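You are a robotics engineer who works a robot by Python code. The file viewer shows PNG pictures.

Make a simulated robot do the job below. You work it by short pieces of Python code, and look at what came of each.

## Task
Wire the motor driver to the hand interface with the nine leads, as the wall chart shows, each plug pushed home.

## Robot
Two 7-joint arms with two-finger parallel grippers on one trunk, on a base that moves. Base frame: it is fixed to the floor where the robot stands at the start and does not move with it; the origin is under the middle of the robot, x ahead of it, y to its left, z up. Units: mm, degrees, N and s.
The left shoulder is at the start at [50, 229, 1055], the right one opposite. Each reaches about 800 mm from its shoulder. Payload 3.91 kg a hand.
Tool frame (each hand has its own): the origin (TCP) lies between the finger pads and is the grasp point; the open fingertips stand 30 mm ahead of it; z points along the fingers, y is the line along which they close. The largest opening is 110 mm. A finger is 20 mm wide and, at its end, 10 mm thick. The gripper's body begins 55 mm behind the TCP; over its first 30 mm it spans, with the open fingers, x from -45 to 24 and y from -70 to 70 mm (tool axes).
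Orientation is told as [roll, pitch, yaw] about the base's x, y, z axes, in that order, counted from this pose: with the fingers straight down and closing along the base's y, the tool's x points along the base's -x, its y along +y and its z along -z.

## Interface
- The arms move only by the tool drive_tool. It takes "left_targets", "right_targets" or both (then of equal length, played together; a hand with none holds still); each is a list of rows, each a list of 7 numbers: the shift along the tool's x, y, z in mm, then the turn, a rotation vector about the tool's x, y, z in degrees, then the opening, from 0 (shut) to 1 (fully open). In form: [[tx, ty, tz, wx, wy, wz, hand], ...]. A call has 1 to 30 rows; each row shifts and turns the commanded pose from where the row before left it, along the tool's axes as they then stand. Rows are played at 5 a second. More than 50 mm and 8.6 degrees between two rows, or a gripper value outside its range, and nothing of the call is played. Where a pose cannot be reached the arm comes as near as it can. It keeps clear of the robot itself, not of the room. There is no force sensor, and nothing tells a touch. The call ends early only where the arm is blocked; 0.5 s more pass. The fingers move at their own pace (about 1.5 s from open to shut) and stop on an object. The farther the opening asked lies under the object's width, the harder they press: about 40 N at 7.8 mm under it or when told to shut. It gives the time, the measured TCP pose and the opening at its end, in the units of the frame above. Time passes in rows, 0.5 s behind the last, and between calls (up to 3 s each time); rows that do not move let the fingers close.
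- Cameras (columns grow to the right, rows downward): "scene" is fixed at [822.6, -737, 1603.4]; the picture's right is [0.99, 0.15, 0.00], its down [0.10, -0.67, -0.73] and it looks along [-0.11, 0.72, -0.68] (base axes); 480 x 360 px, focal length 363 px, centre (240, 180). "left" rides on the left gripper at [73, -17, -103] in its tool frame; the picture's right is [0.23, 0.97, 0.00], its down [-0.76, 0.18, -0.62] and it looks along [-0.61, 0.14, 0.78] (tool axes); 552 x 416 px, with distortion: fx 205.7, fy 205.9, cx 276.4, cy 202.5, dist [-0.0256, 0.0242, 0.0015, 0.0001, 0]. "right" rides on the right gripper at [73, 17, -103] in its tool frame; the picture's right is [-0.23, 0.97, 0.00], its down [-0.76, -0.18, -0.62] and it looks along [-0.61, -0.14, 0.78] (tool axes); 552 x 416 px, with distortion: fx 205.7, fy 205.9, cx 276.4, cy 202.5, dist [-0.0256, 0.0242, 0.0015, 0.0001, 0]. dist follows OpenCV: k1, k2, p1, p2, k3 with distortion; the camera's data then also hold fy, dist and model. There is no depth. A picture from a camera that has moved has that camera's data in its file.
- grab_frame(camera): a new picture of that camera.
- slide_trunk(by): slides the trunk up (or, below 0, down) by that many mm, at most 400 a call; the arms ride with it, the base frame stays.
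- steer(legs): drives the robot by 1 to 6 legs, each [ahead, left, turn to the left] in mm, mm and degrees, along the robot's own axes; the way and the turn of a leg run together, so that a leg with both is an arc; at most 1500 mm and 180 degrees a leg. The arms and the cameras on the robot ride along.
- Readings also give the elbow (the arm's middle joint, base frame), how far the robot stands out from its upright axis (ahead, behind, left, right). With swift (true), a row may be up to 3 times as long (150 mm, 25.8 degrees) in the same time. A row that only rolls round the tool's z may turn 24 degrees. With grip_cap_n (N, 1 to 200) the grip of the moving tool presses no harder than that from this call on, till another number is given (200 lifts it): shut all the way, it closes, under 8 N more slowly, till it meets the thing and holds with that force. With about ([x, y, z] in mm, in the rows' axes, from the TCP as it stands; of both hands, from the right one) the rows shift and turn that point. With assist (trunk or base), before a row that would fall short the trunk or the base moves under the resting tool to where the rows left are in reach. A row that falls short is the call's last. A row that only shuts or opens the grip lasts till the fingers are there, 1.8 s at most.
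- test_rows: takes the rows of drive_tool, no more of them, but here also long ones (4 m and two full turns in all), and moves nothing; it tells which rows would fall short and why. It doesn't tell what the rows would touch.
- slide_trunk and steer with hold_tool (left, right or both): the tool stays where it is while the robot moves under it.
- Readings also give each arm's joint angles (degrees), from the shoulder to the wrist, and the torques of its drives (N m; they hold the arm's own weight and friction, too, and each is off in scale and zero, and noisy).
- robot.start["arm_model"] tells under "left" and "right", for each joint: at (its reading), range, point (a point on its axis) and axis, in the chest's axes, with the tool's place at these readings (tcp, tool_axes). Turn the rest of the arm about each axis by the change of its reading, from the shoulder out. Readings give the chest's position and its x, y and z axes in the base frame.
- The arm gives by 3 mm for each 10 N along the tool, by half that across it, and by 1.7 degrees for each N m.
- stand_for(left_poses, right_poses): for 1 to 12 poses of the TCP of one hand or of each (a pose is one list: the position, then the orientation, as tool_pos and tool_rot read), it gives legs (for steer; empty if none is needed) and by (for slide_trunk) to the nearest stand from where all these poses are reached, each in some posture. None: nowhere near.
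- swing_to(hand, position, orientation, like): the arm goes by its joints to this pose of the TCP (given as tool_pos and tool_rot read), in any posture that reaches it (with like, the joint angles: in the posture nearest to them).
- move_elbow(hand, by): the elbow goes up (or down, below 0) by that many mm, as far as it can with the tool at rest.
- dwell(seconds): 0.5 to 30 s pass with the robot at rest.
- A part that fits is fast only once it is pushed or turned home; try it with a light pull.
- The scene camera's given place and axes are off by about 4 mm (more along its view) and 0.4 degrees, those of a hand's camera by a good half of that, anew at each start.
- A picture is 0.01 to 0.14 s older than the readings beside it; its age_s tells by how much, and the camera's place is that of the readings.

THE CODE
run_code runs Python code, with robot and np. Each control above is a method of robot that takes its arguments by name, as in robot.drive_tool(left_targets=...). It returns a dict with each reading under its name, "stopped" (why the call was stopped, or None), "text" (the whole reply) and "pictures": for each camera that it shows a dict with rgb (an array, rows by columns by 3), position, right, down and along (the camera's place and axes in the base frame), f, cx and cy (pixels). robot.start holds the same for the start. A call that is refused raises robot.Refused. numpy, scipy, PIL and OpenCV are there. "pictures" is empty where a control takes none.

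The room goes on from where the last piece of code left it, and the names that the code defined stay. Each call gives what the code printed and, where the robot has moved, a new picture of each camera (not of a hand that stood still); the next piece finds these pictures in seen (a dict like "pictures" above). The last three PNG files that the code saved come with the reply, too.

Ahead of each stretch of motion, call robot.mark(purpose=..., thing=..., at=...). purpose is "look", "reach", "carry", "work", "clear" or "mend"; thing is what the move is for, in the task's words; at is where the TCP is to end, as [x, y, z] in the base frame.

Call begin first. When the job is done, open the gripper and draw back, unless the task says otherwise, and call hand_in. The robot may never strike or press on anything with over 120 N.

Request:
begin()

```text
The code runs in /workdir/runs/start0.
time: 0.0
left_tool_pos: [364.9, 202.7, 1067.0]
left_tool_rot: [0.0, 0.0, 0.0]
left_finger_gap: 110.0
left_joint angles: [106.0, 48.6, -69.4, 111.9, 114.0, -115.2, 70.8]
left_joint torques: [10.47, -1.43, 5.36, -2.47, 0.08, 0.0, -0.09]
left_elbow: [259.6, 446.6, 1122.4]
right_tool_pos: [505.6, -175.0, 1097.3]
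right_tool_rot: [0.0, 0.1, 0.1]
right_finger_gap: 110.2
right_joint angles: [110.2, 29.1, -78.5, 72.9, -78.3, 115.2, -131.8]
right_joint torques: [15.19, -1.15, 5.32, -0.64, -0.17, 0.09, -0.19]
right_elbow: [311.0, -364.5, 1156.6]
trunk travel left (down, up): [-275.0, 228.0]
robot x, y, heading: [0.6, 1.0, 0.1]
stands out: [554.0, 295.0, 517.0, 431.0]
chest position: [-0.7, -0.3, 1053.3]
chest axes: [[1.0, 0.0, 0.0], [0.0, 1.0, 0.0], [0.0, 0.0, 1.0]]
at 0 s; pictures: scene, right, left
```

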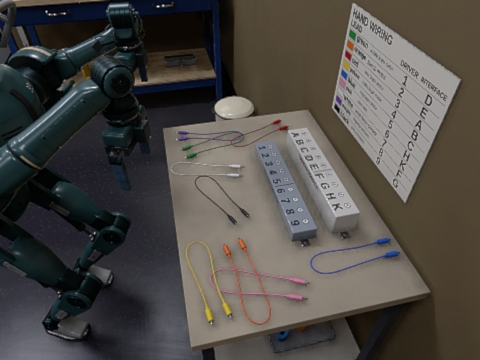

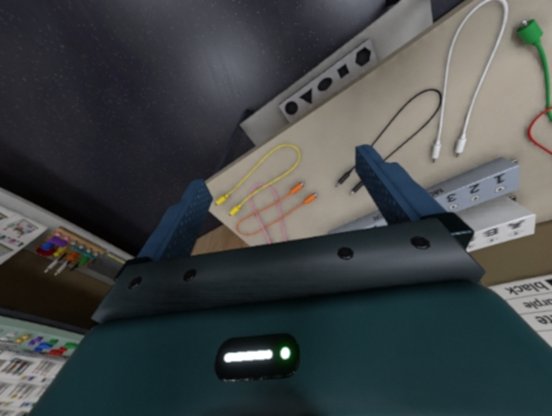

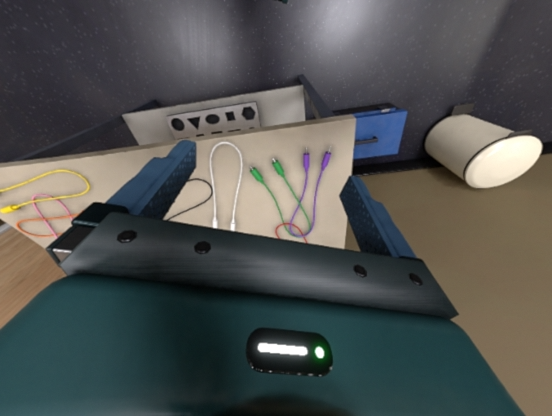

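```python
from PIL import Image
import cv2
print(robot.start.keys())
P=robot.start['pictures']
for k,v in P.items():
    print(k,{a:(b if a!='rgb' else b.shape) for a,b in v.items()})
print(robot.start['arm_model'])
im=P['scene']['rgb']
Image.fromarray(im).resize((1920,1440),Image.LANCZOS).save('s.png')
Image.fromarray(im[0:210,320:470]).resize((150*7,210*7),Image.BICUBIC).save('s2.png')
```

```text
dict_keys(['stopped', 'text', 'time', 'left_tool_pos', 'left_tool_rot', 'left_finger_gap', 'left_joint angles', 'left_joint torques', 'left_elbow', 'right_tool_pos', 'right_tool_rot', 'right_finger_gap', 'right_joint angles', 'right_joint torques', 'right_elbow', 'trunk travel left (down, up)', 'robot x, y, heading', 'stands out', 'chest position', 'chest axes', 'pictures', 'arm_model'])
scene {'position': array([ 822.6, -737. , 1603.4]), 'right': array([0.9882, 0.153 , 0.    ]), 'down': array([ 0.104 , -0.6716, -0.7335]), 'along': array([-0.1122,  0.7249, -0.6796]), 'f': 362.8, 'cx': 240.0, 'cy': 180.0, 'age_s': 0.024, 'rgb': (360, 480, 3)}
right {'position': array([ 432.7, -156.4, 1199.5]), 'right': array([2.285e-01, 9.735e-01, 4.000e-04]), 'down': array([ 0.761 , -0.1789,  0.6237]), 'along': array([ 0.6072, -0.1423, -0.7817]), 'f': 205.7, 'cx': 276.4, 'cy': 202.5, 'fy': 205.9, 'dist': array([-0.0256,  0.0242,  0.0015,  0.0001,  0.    ]), 'model': 'radial', 'age_s': 0.029, 'rgb': (416, 552, 3)}
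left {'position': array([ 290.2,  184.8, 1169.7]), 'right': array([-0.2269,  0.9739, -0.0024]), 'down': array([0.7614, 0.1789, 0.6232]), 'along': array([ 0.6073,  0.1396, -0.7821]), 'f': 205.7, 'cx': 276.4, 'cy': 202.5, 'fy': 205.9, 'dist': array([-0.0256,  0.0242,  0.0015,  0.0001,  0.    ]), 'model': 'radial', 'age_s': 0.032, 'rgb': (416, 552, 3)}
{'left': {'at': [106.05, 48.58, -69.42, 111.9, 114.0, -115.17, 70.77], 'range': [[-66.0, 170.0], [-23.0, 147.0], [-147.0, 147.0], [2.0, 144.0], [-164.0, 164.0], [-115.0, 115.0], [-172.0, 172.0]], 'point': [[50.0, 164.6, 0.0], [50.0, 229.0, 0.0], [109.1, 298.7, 17.0], [258.7, 449.1, 67.3], [303.4, 376.3, 115.5], [364.4, 202.1, 202.3], [364.4, 202.1, 147.3]], 'axis': [[0.0, -1.0, 0.0], [-0.2765, 0.0, 0.961], [-0.6358, -0.7499, -0.1829], [0.5122, -0.2326, -0.8268], [-0.2986, 0.8543, -0.4253], [-0.944, -0.33, 0.0], [0.0, 0.0001, 1.0]], 'slides': [False, False, False, False, False, False, False], 'tcp': [364.3, 202.0, 12.3], 'tool_axes': [[-1.0, -0.0006, 0.0], [-0.0006, 1.0, -0.0001], [0.0, -0.0001, -1.0]]}, 'right': {'at': [110.19, 29.09, -78.48, 72.86, -78.26, 115.16, -131.78], 'range': [[-66.0, 170.0], [-23.0, 147.0], [-147.0, 147.0], [2.0, 144.0], [-164.0, 164.0], [-115.0, 115.0], [-172.0, 172.0]], 'point': [[50.0, -164.6, 0.0], [50.0, -229.0, 0.0], [126.3, -274.2, 28.0], [311.8, -362.6, 100.5], [383.2, -312.1, 145.0], [506.2, -174.4, 231.7], [506.2, -174.4, 176.7]], 'axis': [[0.0, -1.0, 0.0], [0.3451, 0.0, -0.9386], [0.8202, -0.4861, 0.3016], [-0.4293, -0.1745, 0.8862], [0.6031, 0.675, 0.4251], [-0.7456, 0.6664, -0.0003], [0.0002, -0.0003, -1.0]], 'slides': [False, False, False, False, False, False, False], 'tcp': [506.2, -174.5, 41.7], 'tool_axes': [[-1.0, 0.0002, -0.0002], [0.0002, 1.0, -0.0003], [0.0002, -0.0003, -1.0]]}}
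at 0 s; pictures: s.png, s2.png
```

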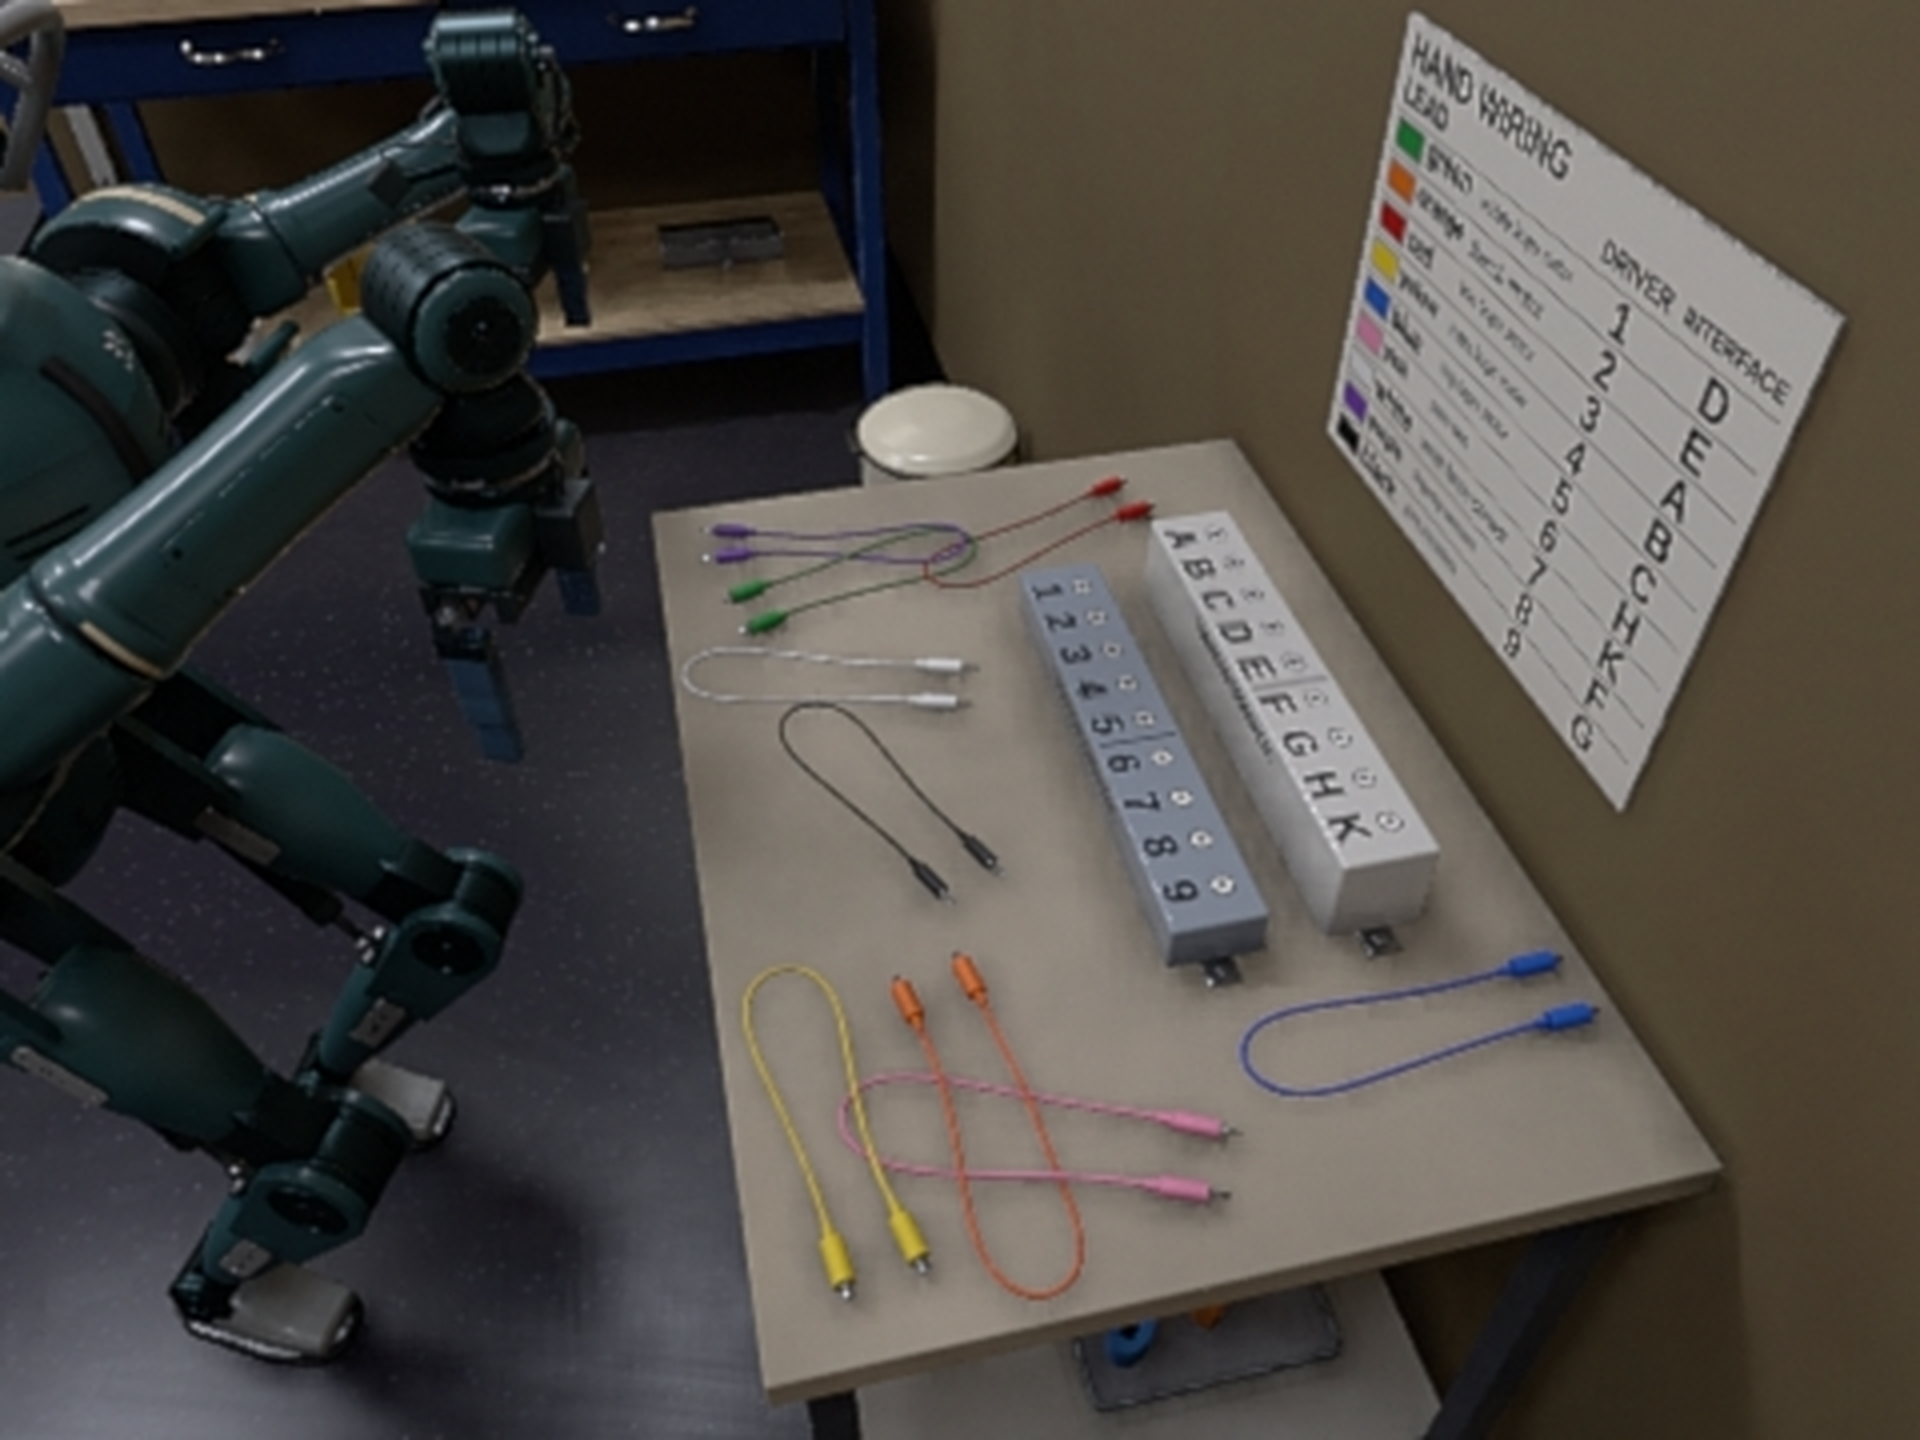

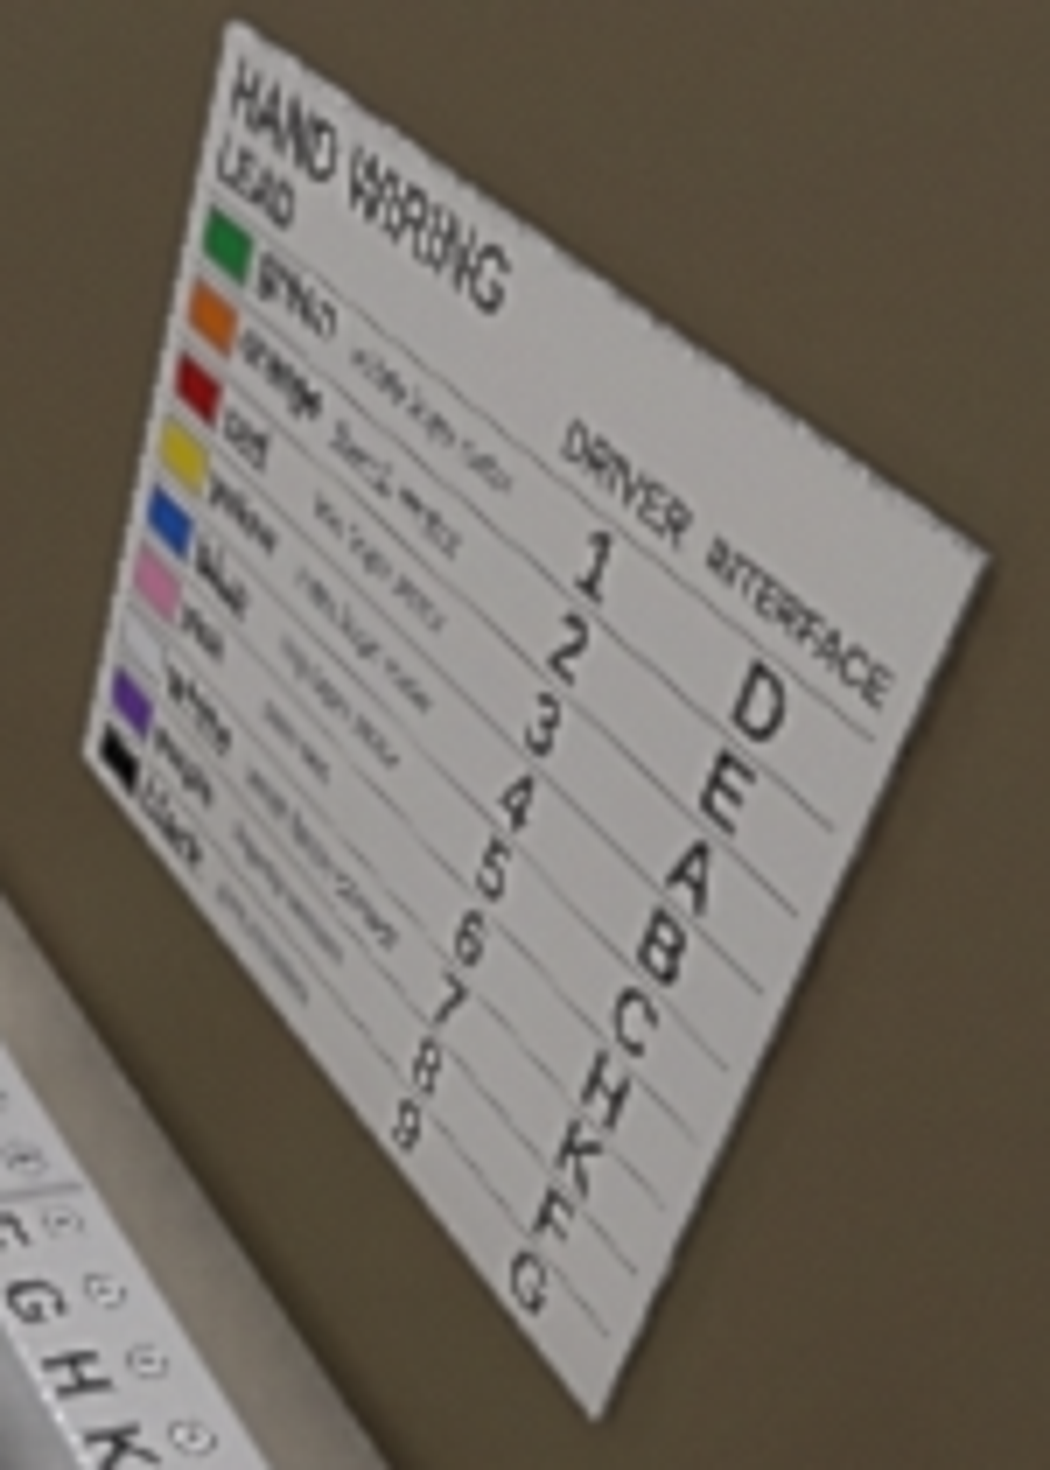

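```python
def grab(cam,n=1):
    ims=[];d=None
    for i in range(n):
        r=robot.grab_frame(camera=cam); d=r['pictures'][cam]; ims.append(d['rgb'].astype(np.float32))
    d=dict(d); d['rgb']=np.clip(np.mean(ims,0),0,255).astype(np.uint8); d['rgbf']=np.mean(ims,0); return d
S0=grab('scene',8); L0=grab('left',3); R0=grab('right',3)
src=np.float32([[1413,10],[1846,318],[1622,812],[1328,432]])/4-0.375
dst=np.float32([[0,0],[1200,0],[1200,900],[0,900]])
H=cv2.getPerspectiveTransform(src,dst)
Image.fromarray(cv2.warpPerspective(S0['rgb'],H,(1200,900),flags=cv2.INTER_CUBIC)).save('chart.png')
Image.fromarray(L0['rgb']).resize((552*3,416*3),Image.BICUBIC).save('l.png')
Image.fromarray(R0['rgb']).resize((552*3,416*3),Image.BICUBIC).save('r.png')
print(robot.grab_frame(camera='scene')['text'])
```

```text
taken
at 0 s; pictures: chart.png, l.png, r.png
```

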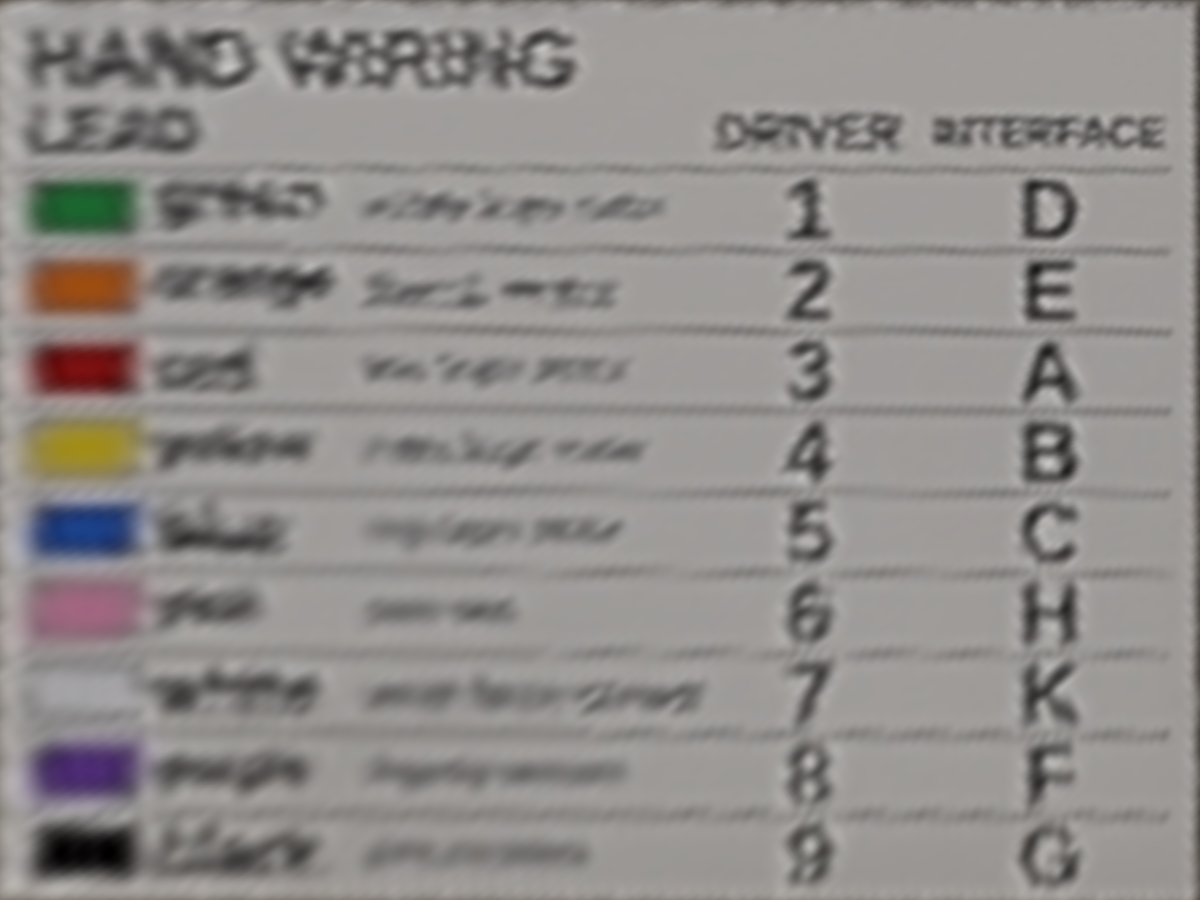

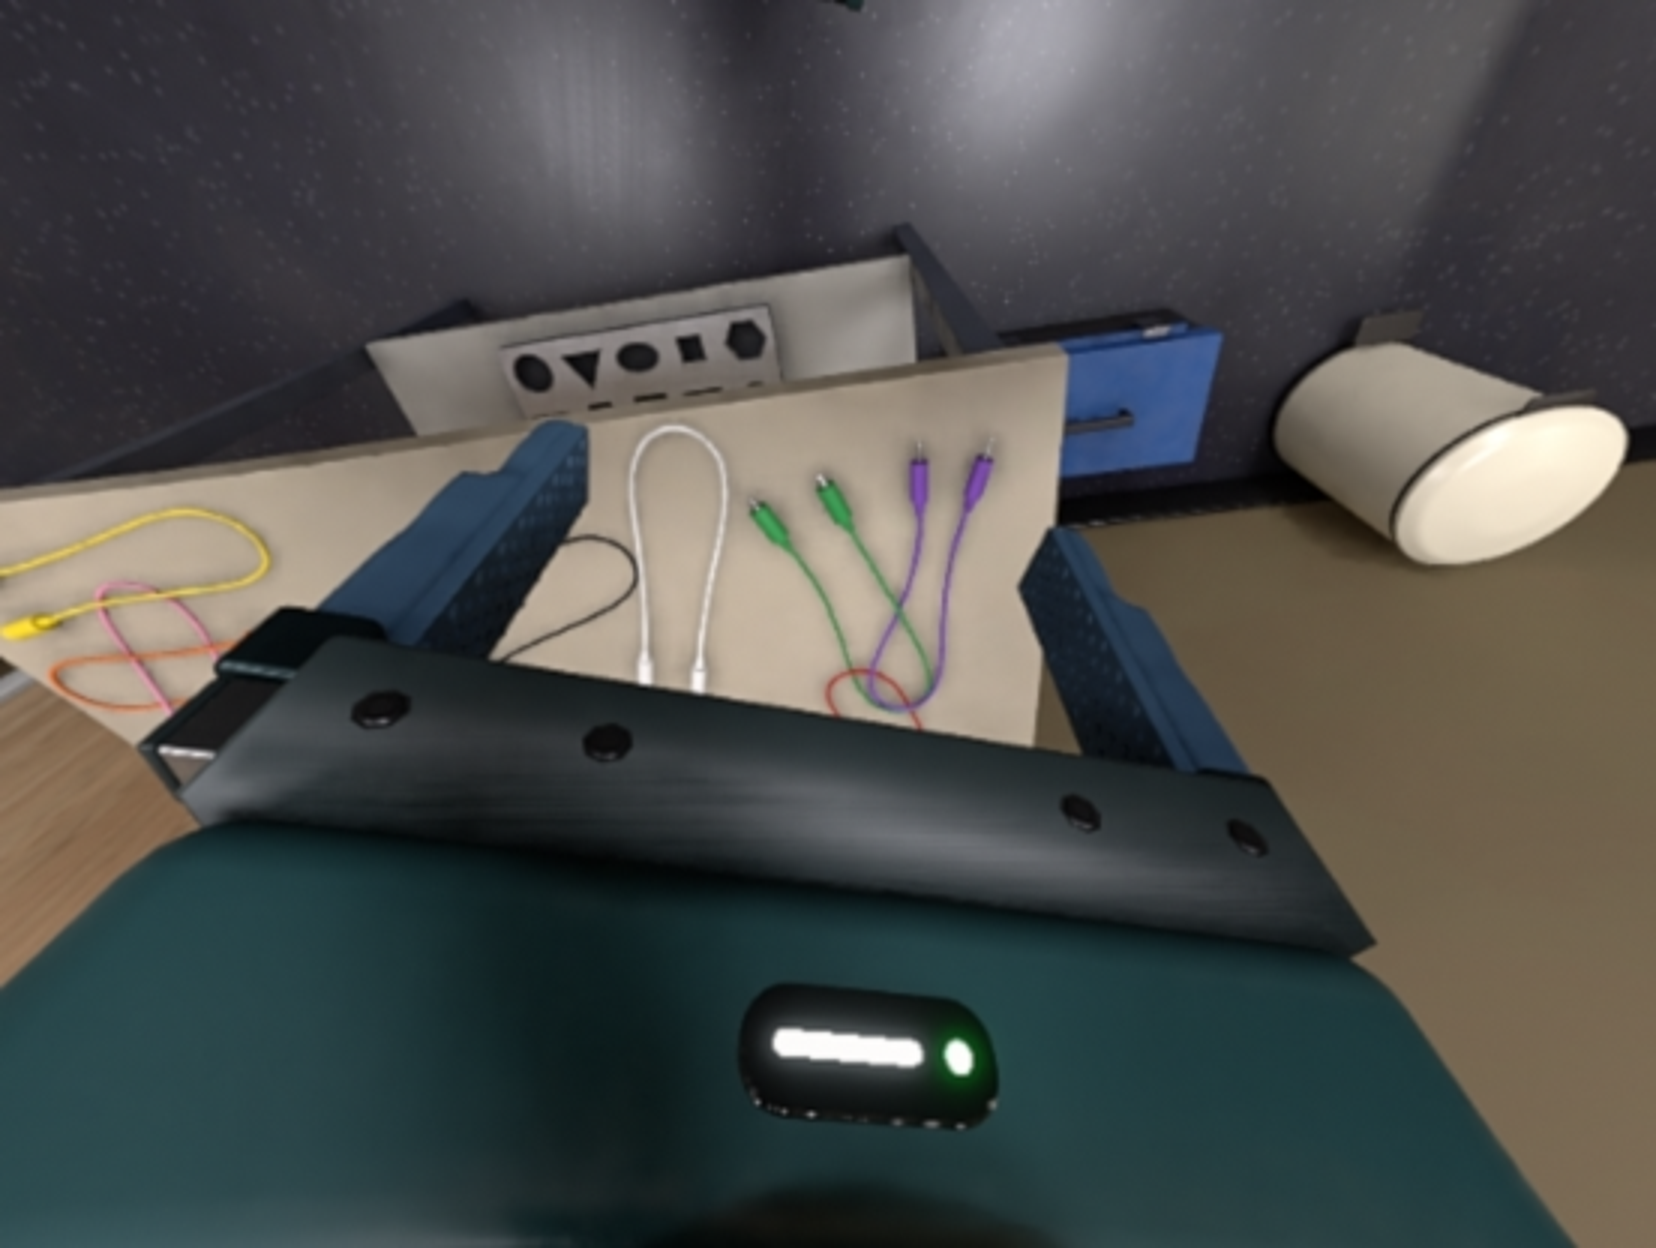

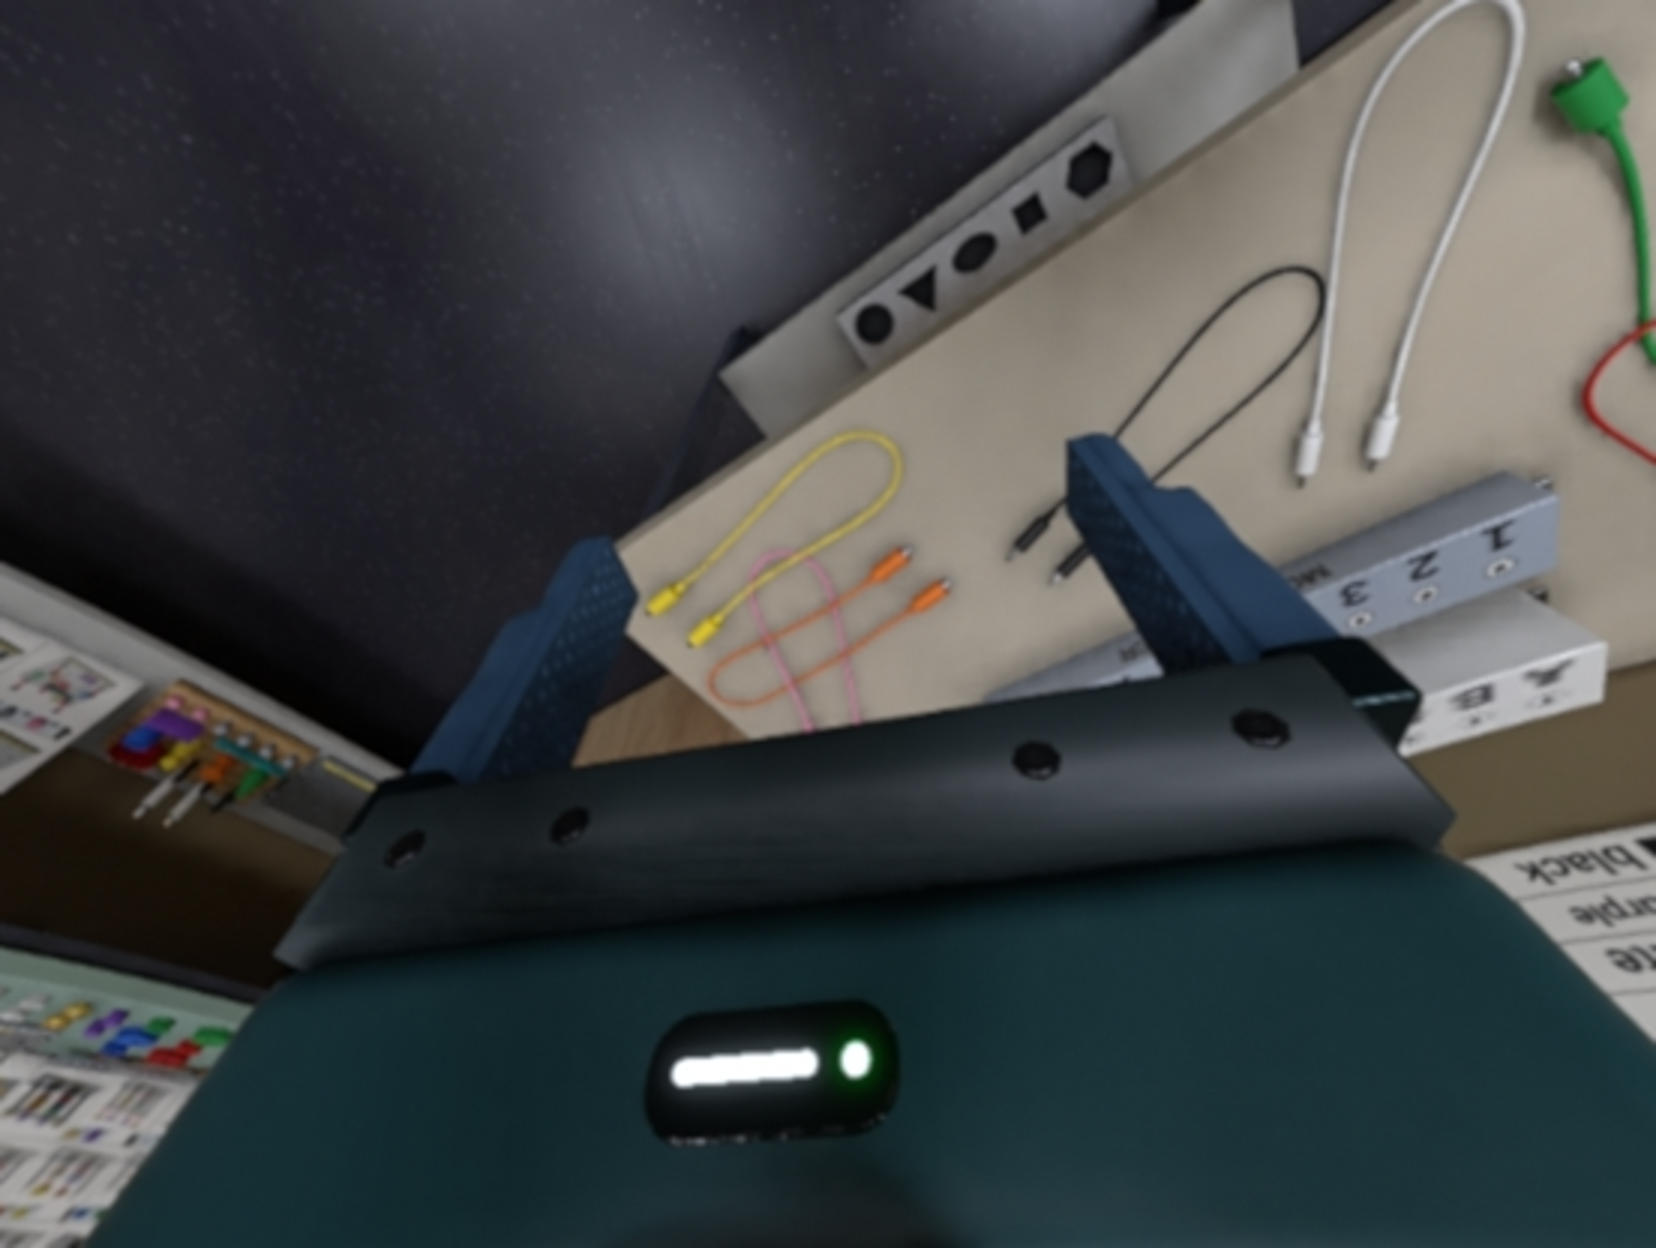

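```python
from scipy.spatial.transform import Rotation as Rot
from scipy.optimize import least_squares
np.set_printoptions(precision=1,suppress=True,linewidth=160)
def Kd(c):
    K=np.array([[c['f'],0,c['cx']],[0,c.get('fy',c['f']),c['cy']],[0,0,1.]]); d=np.array(c.get('dist',np.zeros(5)),float); return K,d
def Rc(c):
    M=np.array([c['right'],c['down'],c['along']],float); U,_,V=np.linalg.svd(M); return U@V
def proj(c,X):
    X=np.atleast_2d(np.array(X,float)); Y=(X-c['position'])@Rc(c).T
    K,d=Kd(c); x=Y[:,0]/Y[:,2]; y=Y[:,1]/Y[:,2]; r2=x*x+y*y
    f=1+d[0]*r2+d[1]*r2*r2
    xd=x*f+2*d[2]*x*y+d[3]*(r2+2*x*x); yd=y*f+d[2]*(r2+2*y*y)+2*d[3]*x*y
    return np.stack([K[0,0]*xd+K[0,2],K[1,1]*yd+K[1,2]],1)
def ray(c,uv):
    K,d=Kd(c)
    p=cv2.undistortPointsIter(np.array([[uv]],float),K,d,None,None,(3,100,1e-10))[0,0]
    v=np.array([p[0],p[1],1.])@Rc(c); return v/np.linalg.norm(v)
def onz(c,uv,z):
    v=ray(c,uv); p=np.array(c['position']); return p+v*(z-p[2])/v[2]
def tri(obs):
    A=np.zeros((3,3));b=np.zeros(3)
    for c,uv in obs:
        v=ray(c,uv);M=np.eye(3)-np.outer(v,v);A+=M;b+=M@c['position']
    X=np.linalg.solve(A,b)
    return X,[np.round(proj(c,X)[0]-uv,1) for c,uv in obs]
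s4=lambda u,v:((u+.5)/4-.5,(v+.5)/4-.5)
s3=lambda u,v:((u+.5)/3-.5,(v+.5)/3-.5)
pts={'tblFL':[(S0,s4(653,514)),(L0,s3(1064,347))],
'tblFR':[(S0,s4(768,1388)),(R0,s3(618,545))],
'pur1':[(S0,s4(730,530)),(L0,s3(980,473))],
'pur2':[(S0,s4(733,555)),(L0,s3(920,480))],
'g1':[(S0,s4(746,592)),(L0,s3(833,502))],
'g2':[(S0,s4(766,622)),(L0,s3(769,522)),(R0,s3(1592,97))],
'w1':[(S0,s4(943,665)),(R0,s3(1381,436))],
'w2':[(S0,s4(937,701)),(R0,s3(1307,456))],
'o1':[(S0,s4(906,1000)),(R0,s3(891,565))],
'o2':[(S0,s4(968,975)),(R0,s3(931,596))],
'y1':[(S0,s4(836,1260)),(R0,s3(664,598))],
'y2':[(S0,s4(909,1236)),(R0,s3(704,630))],
'k1':[(S0,s4(931,879)),(R0,s3(1030,535))],
's1':[(S0,s4(1081,586)),(R0,s3(1499,568))],
's2':[(S0,s4(1096,617)),(R0,s3(1426,594))],
's3':[(S0,s4(1112,650)),(R0,s3(1360,619))],
'sA':[(S0,s4(1216,533)),(R0,s3(1555,700))],
'sB':[(S0,s4(1234,563)),(R0,s3(1476,721))],
}
for k,o in pts.items(): print(k,*tri(o))
```

```text
tblFL [359.7 334.  818.6] [array([-1.1,  0.8]), array([1., 3.])]
tblFR [ 663.8 -401.9  754.3] [array([ 2.6, -1.5]), array([-2.3, -1.5])]
pur1 [440.  316.3 821. ] [array([-0.9,  0.9]), array([1. , 2.4])]
pur2 [452.9 281.3 820.2] [array([-0.8,  0.7]), array([0.9, 2. ])]
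g1 [479.2 231.1 820.5] [array([-0.6,  0.5]), array([0.6, 1.4])]
g2 [509.3 192.6 816.5] [array([0. , 1.6]), array([-0.3,  2.8]), array([ 7.2, -6.7])]
w1 [668.3 152.5 826. ] [array([-0.4,  1. ]), array([2.1, 0.7])]
w2 [670.9 108.5 827.1] [array([-0.3,  0.7]), array([1.3, 0.5])]
o1 [ 698.3 -172.1  818.5] [array([ 0.1, -0.1]), array([-0.1, -0.1])]
o2 [ 735.2 -146.2  818.1] [array([-0.1,  0.1]), array([0.2, 0.1])]
y1 [ 691.2 -352.6  813.6] [array([ 0.3, -0.2]), array([-0.3, -0.2])]
y2 [ 729.6 -332.7  814.6] [array([ 0.1, -0.1]), array([-0.1, -0.1])]
k1 [696.3 -68.5 819.2] [array([-0.3,  0.4]), array([0.6, 0.4])]
s1 [772.7 235.8 855. ] [array([-0.3,  1.3]), array([3. , 0.9])]
s2 [788.5 199.2 853. ] [array([-0.3,  1.2]), array([2.5, 0.9])]
s3 [804.7 162.  851.4] [array([-0.3,  1.1]), array([1.9, 0.8])]
sA [880.6 284.4 887.5] [array([-0.1,  1.1]), array([2.6, 0.9])]
sB [896.  242.8 887.8] [array([-0.2,  1.3]), array([2.7, 1.1])]
at 0 s; pictures: none, as the robot has not moved
```

```python
def ortho(c,z,x0,x1,y0,y1,s=1.5,grid=50,ang=0,org=(0,0)):
    # image: up = +x', left = +y'
    W=int((y1-y0)*s);Hh=int((x1-x0)*s)
    yy=y1-(np.arange(W)+.5)/s; xx=x1-(np.arange(Hh)+.5)/s
    Y,X=np.meshgrid(yy,xx)
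    ca,sa=np.cos(np.radians(ang)),np.sin(np.radians(ang))
    Pw=np.stack([org[0]+X.ravel()*ca-Y.ravel()*sa,org[1]+X.ravel()*sa+Y.ravel()*ca,np.full(X.size,z)],1)
    uv=proj(c,Pw).astype(np.float32)
    bad=((Pw-c['position'])@np.array(c['along']))<1
    uv[bad]=-10
    out=cv2.remap(c['rgb'],uv[:,0].reshape(Hh,W),uv[:,1].reshape(Hh,W),cv2.INTER_CUBIC)
    out=np.ascontiguousarray(out)
    if grid:
        ov=out.copy()
        for x in np.arange(np.ceil(x0/grid)*grid,x1,grid):
            r=int((x1-x)*s); cv2.line(ov,(0,r),(W,r),(0,255,255),1); cv2.putText(out,str(int(x)),(2,r-2),0,0.45,(255,255,0),1); cv2.putText(ov,str(int(x)),(2,r-2),0,0.45,(255,255,0),1)
        for y in np.arange(np.ceil(y0/grid)*grid,y1,grid):
            q=int((y1-y)*s); cv2.line(ov,(q,0),(q,Hh),(0,255,255),1); cv2.putText(out,str(int(y)),(q+2,12),0,0.45,(255,255,0),1); cv2.putText(ov,str(int(y)),(q+2,12),0,0.45,(255,255,0),1)
        out=cv2.addWeighted(out,.75,ov,.25,0)
    return out
def save(a,n): Image.fromarray(a).save(n)
save(ortho(S0,817,300,1250,-500,600,s=1.4),'top.png')
for nm,uv in dict(FL=(653,514),FR=(768,1388),BR=(1720,1165),BL=(1232,439)).items(): print(nm,onz(S0,s4(*uv),812))
drv=[(1081,586),(1096,617),(1112,650),(1128,684),(1144,719),(1162,758),(1181,797),(1201,840),(1222,885)]
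itf=[(1216,533),(1234,563),(1253,595),(1273,628),(1294,662),(1316,698),(1339,737),(1364,778),(1390,821)]
for u in drv: print(onz(S0,s4(*u),851))
for u in itf: print(onz(S0,s4(*u),886))
for u in [(1413,10),(1846,318),(1622,812),(1328,432)]: print(ray(S0,s4(*u)))
```

```text
FL [358.3 348.6 812. ]
FR [ 669.8 -428.7  812. ]
BR [1204.4 -211.9  812. ]
BL [898.9 566.5 812. ]
[772.7 248.2 851. ]
[788.8 208.2 851. ]
[805.2 167.9 851. ]
[820.9 128.3 851. ]
[835.8  89.7 851. ]
[851.6  48.9 851. ]
[867.3  10.5 851. ]
[883.  -29.6 851. ]
[898.5 -69.1 851. ]
[881. 293. 886.]
[896.8 252.6 886. ]
[912.6 211.7 886. ]
[928.3 171.7 886. ]
[944.  132.8 886. ]
[959.6  93.7 886. ]
[974.9  53.5 886. ]
[990.7  13.8 886. ]
[1006.1  -25.4  886. ]
[ 0.1  1.  -0.3]
[ 0.4  0.8 -0.4]
[ 0.3  0.7 -0.7]
[ 0.1  0.9 -0.5]
at 0 s; pictures: top.png
```

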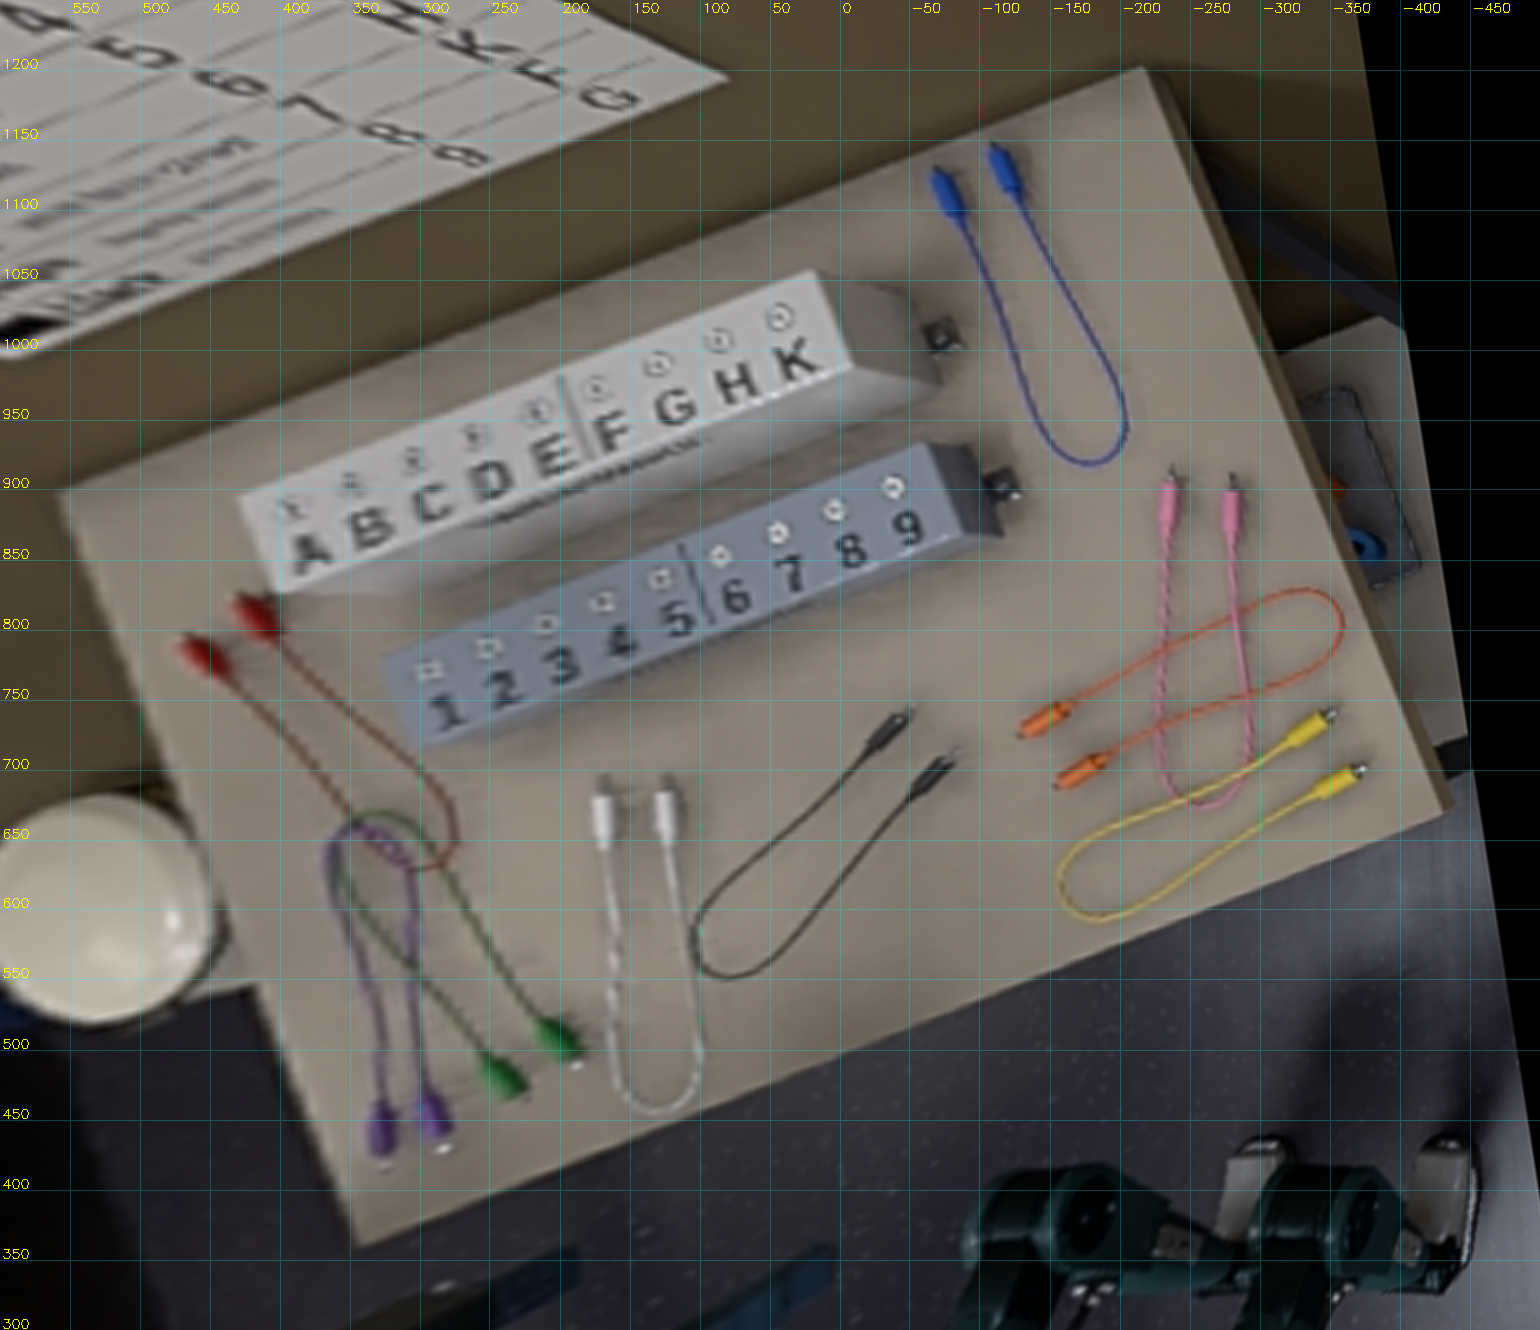

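```python
def crop(c,u0,v0,u1,v1,s=6,marks=None,gam=1.0):
    a=c['rgb'][v0:v1,u0:u1]
    if gam!=1: a=(255*(a/255.)**gam).astype(np.uint8)
    a=cv2.resize(a,None,fx=s,fy=s,interpolation=cv2.INTER_CUBIC)
    if marks is not None:
        for m in np.atleast_2d(marks):
            cv2.drawMarker(a,(int(round((m[0]-u0+.5)*s-.5)),int(round((m[1]-v0+.5)*s-.5))),(255,0,255),cv2.MARKER_CROSS,9,1)
    return a
m=proj(S0,[R0['position'],L0['position'],[505.6,-175,1097.3],[505.6,-230,1067.3],[505.6,-120,1067.3],[364.9,202.7,1067]])
save(crop(S0,70,0,190,200,7,m,0.6),'a.png')
save(crop(S0,0,150,200,360,6,None,0.6),'b.png')
def ony(c,uv,y):
    v=ray(c,uv);p=np.array(c['position']);return p+v*(y-p[1])/v[1]
print('toeR',onz(S0,s4(360,1330),20),'toeL',onz(S0,s4(452,1110),20))
for y in (-100,-130,-160): print('kneeR',ony(S0,s4(400,1140),y),'kneeL',ony(S0,s4(520,890),-y))
TH=21.7
def uv_(p):
    a=np.radians(TH);p=np.array(p,float);return np.array([p[0]*np.cos(a)+p[1]*np.sin(a),-p[0]*np.sin(a)+p[1]*np.cos(a),*p[2:]])
def xy_(p):
    a=np.radians(TH);p=np.array(p,float);return np.array([p[0]*np.cos(a)-p[1]*np.sin(a),p[0]*np.sin(a)+p[1]*np.cos(a),*p[2:]])
X,e=tri([(L0,s3(368,345)),(R0,s3(719,373))]);print('shelf FR',uv_(X),e)
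X,e=tri([(L0,s3(535,374)),(R0,s3(875,323))]);print('tray',uv_(X),e)
print('leg foot',uv_(onz(L0,s3(905,226),0)),uv_(onz(L0,s3(466,302),0)))
print('shelf FL',uv_(onz(L0,s3(908,255),X[2]-30)))
```

```text
toeR [  55.6 -127.7   20. ] toeL [ 43.  151.2  20. ]
kneeR [ 195.6 -100.   400.8] kneeL [263.9 100.  537.2]
kneeR [ 225.2 -130.   457.4] kneeL [243.8 130.  499. ]
kneeR [ 254.7 -160.   514. ] kneeL [223.8 160.  460.7]
shelf FR [ 485.7 -604.4  283.6] [array([0.5, 1. ]), array([-0.6, -0.8])]
tray [ 550.3 -378.4  314.3] [array([0.4, 1.1]), array([-0.6, -1. ])]
leg foot [488.3 162.2   0. ] [ 487. -605.    0.]
shelf FL [483.9 139.8 284.3]
at 0 s; pictures: a.png, b.png
```

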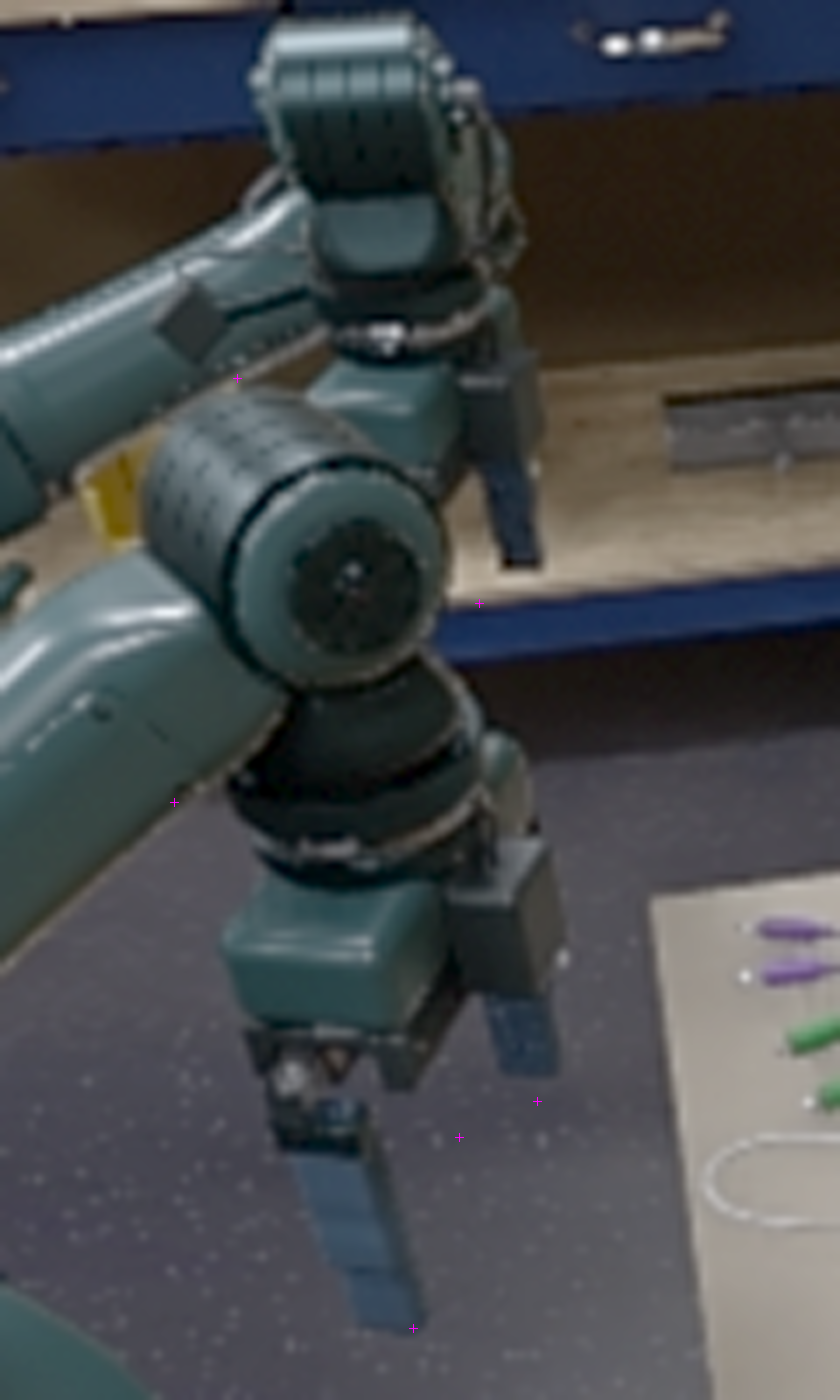

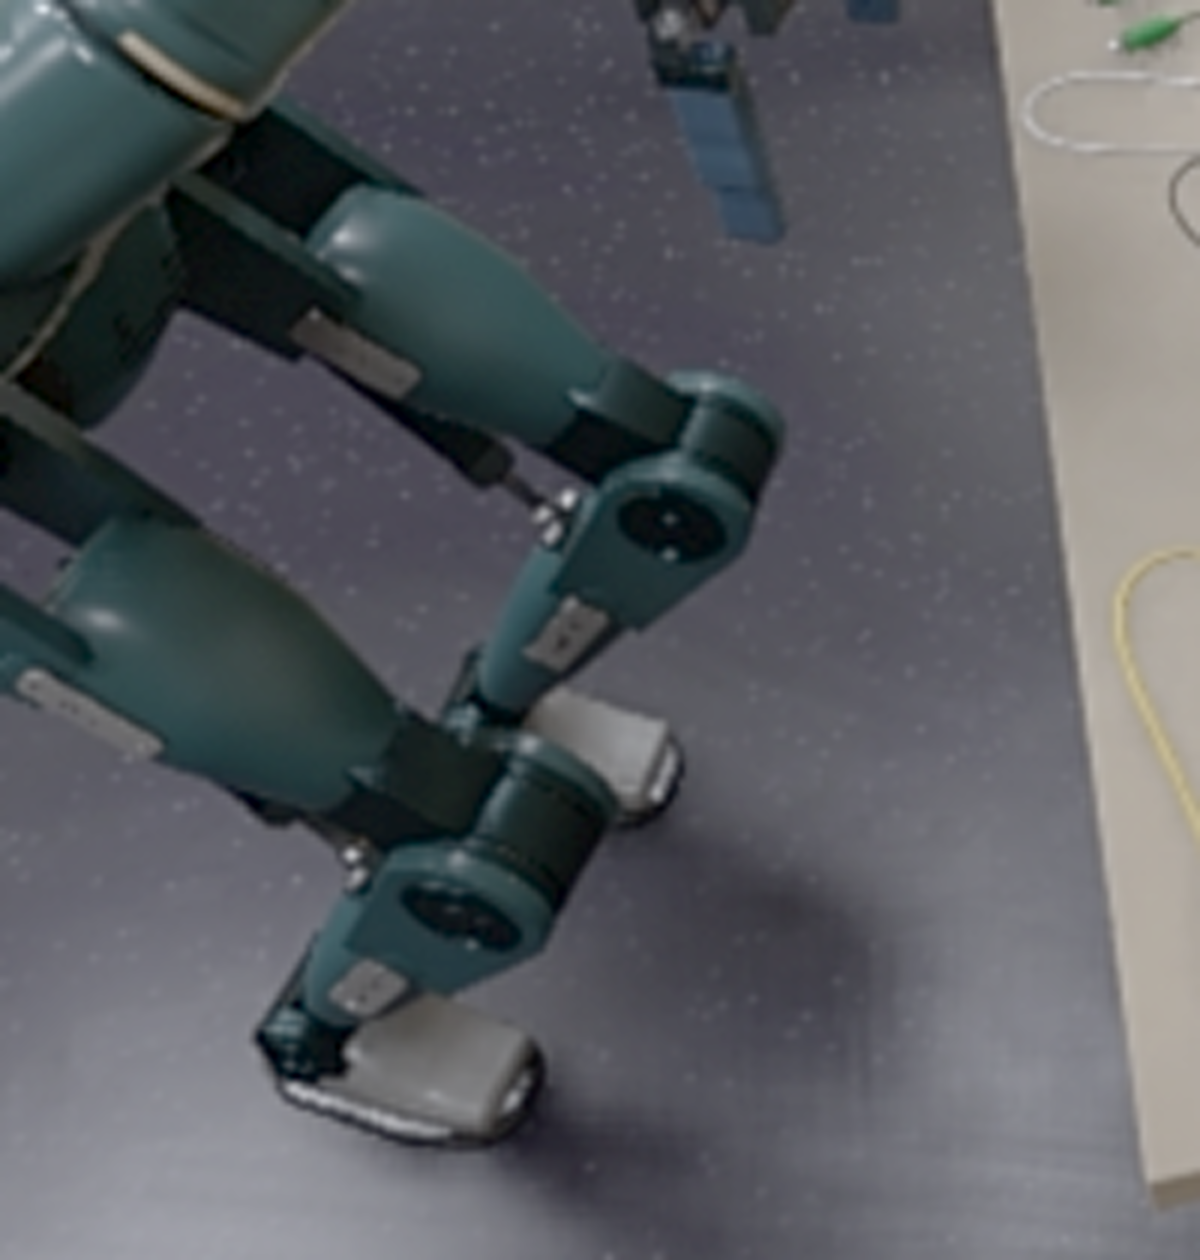

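```python
AM=robot.start['arm_model']
def rotm(ax,deg):
    ax=np.array(ax,float);ax/=np.linalg.norm(ax);t=np.radians(deg);K=np.array([[0,-ax[2],ax[1]],[ax[2],0,-ax[0]],[-ax[1],ax[0],0]])
    return np.eye(3)+np.sin(t)*K+(1-np.cos(t))*K@K
_M={h:dict(at=np.array(AM[h]['at']),rng=np.array(AM[h]['range']),pt=np.array(AM[h]['point']),ax=np.array([np.array(a)/np.linalg.norm(a) for a in AM[h]['axis']]),tcp=np.array(AM[h]['tcp']),R=np.array(AM[h]['tool_axes']).T) for h in AM}
def fk(h,q,full=False):
    m=_M[h];R=np.eye(3);t=np.zeros(3);ps=[];axs=[]
    for i in range(7):
        ps.append(R@m['pt'][i]+t);axs.append(R@m['ax'][i])
        Ri=rotm(m['ax'][i],q[i]-m['at'][i]); ti=m['pt'][i]-Ri@m['pt'][i]
        t=R@ti+t;R=R@Ri
    p=R@m['tcp']+t;Rt=R@m['R']
    return (p,Rt,np.array(ps),np.array(axs)) if full else (p,Rt)
def ik(h,p,R,q0,it=80,center=0.0):
    m=_M[h];q=np.array(q0,float);lo,hi=m['rng'].T;mid=(lo+hi)/2;half=(hi-lo)/2
    for k in range(it):
        pp,RR,ps,axs=fk(h,q,True)
        e=np.r_[p-pp,200*Rot.from_matrix(R@RR.T).as_rotvec()]
        J=np.vstack([np.cross(axs,pp-ps).T,200*axs.T])
        if np.linalg.norm(e)<0.3 and (center==0 or k>it-20): break
        w=np.ones(7)
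        for _ in range(2):
            Jw=J*w; Ji=(w[:,None]*Jw.T)@np.linalg.inv(Jw@Jw.T+100*np.eye(6))
            dq=np.degrees(Ji@e)
            if center and k<it-20:
                g=-((q-mid)/half)**5*center*20
                dq+= (np.eye(7)-Ji@J)@g
            hit=((q+dq>hi)|(q+dq<lo))&(w>0.5)
            if not hit.any():break
            w[hit]=0.1
        n=np.abs(dq).max()
        if n>15:dq*=15/n
        q=np.clip(q+dq,lo,hi)
    pp,RR=fk(h,q);e=np.r_[p-pp,200*Rot.from_matrix(R@RR.T).as_rotvec()]
    return q,np.linalg.norm(e)
R00=np.diag([-1.,1,-1])
def Rz(d): return rotm([0,0,1],d)
def Rpick(yaw,phi=45):
    # plug axis horizontal along yaw; tool z at phi from plug axis (down); camera (+x) on pin side (top)
    a=Rz(yaw)@[1,0,0];up=np.array([0,0,1.]);f=np.radians(phi)
    z=a*np.cos(f)-up*np.sin(f);x=a*np.sin(f)+up*np.cos(f);return np.stack([x,np.cross(z,x),z],1)
def Rins(yaw,phi=45):
    # plug axis down; fingers head along yaw; camera underneath
    hd=Rz(yaw)@[1,0,0];up=np.array([0,0,1.]);f=np.radians(phi)
    z=-up*np.cos(f)+hd*np.sin(f);x=-up*np.sin(f)-hd*np.cos(f);return np.stack([x,np.cross(z,x),z],1)
print(Rpick(0),Rins(0))
```

```text
[[ 0.7  0.   0.7]
 [ 0.  -1.   0. ]
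 [ 0.7  0.  -0.7]] [[-0.7 -0.   0.7]
 [-0.   1.   0. ]
 [-0.7  0.  -0.7]]
at 0 s; pictures: none, as the robot has not moved
```

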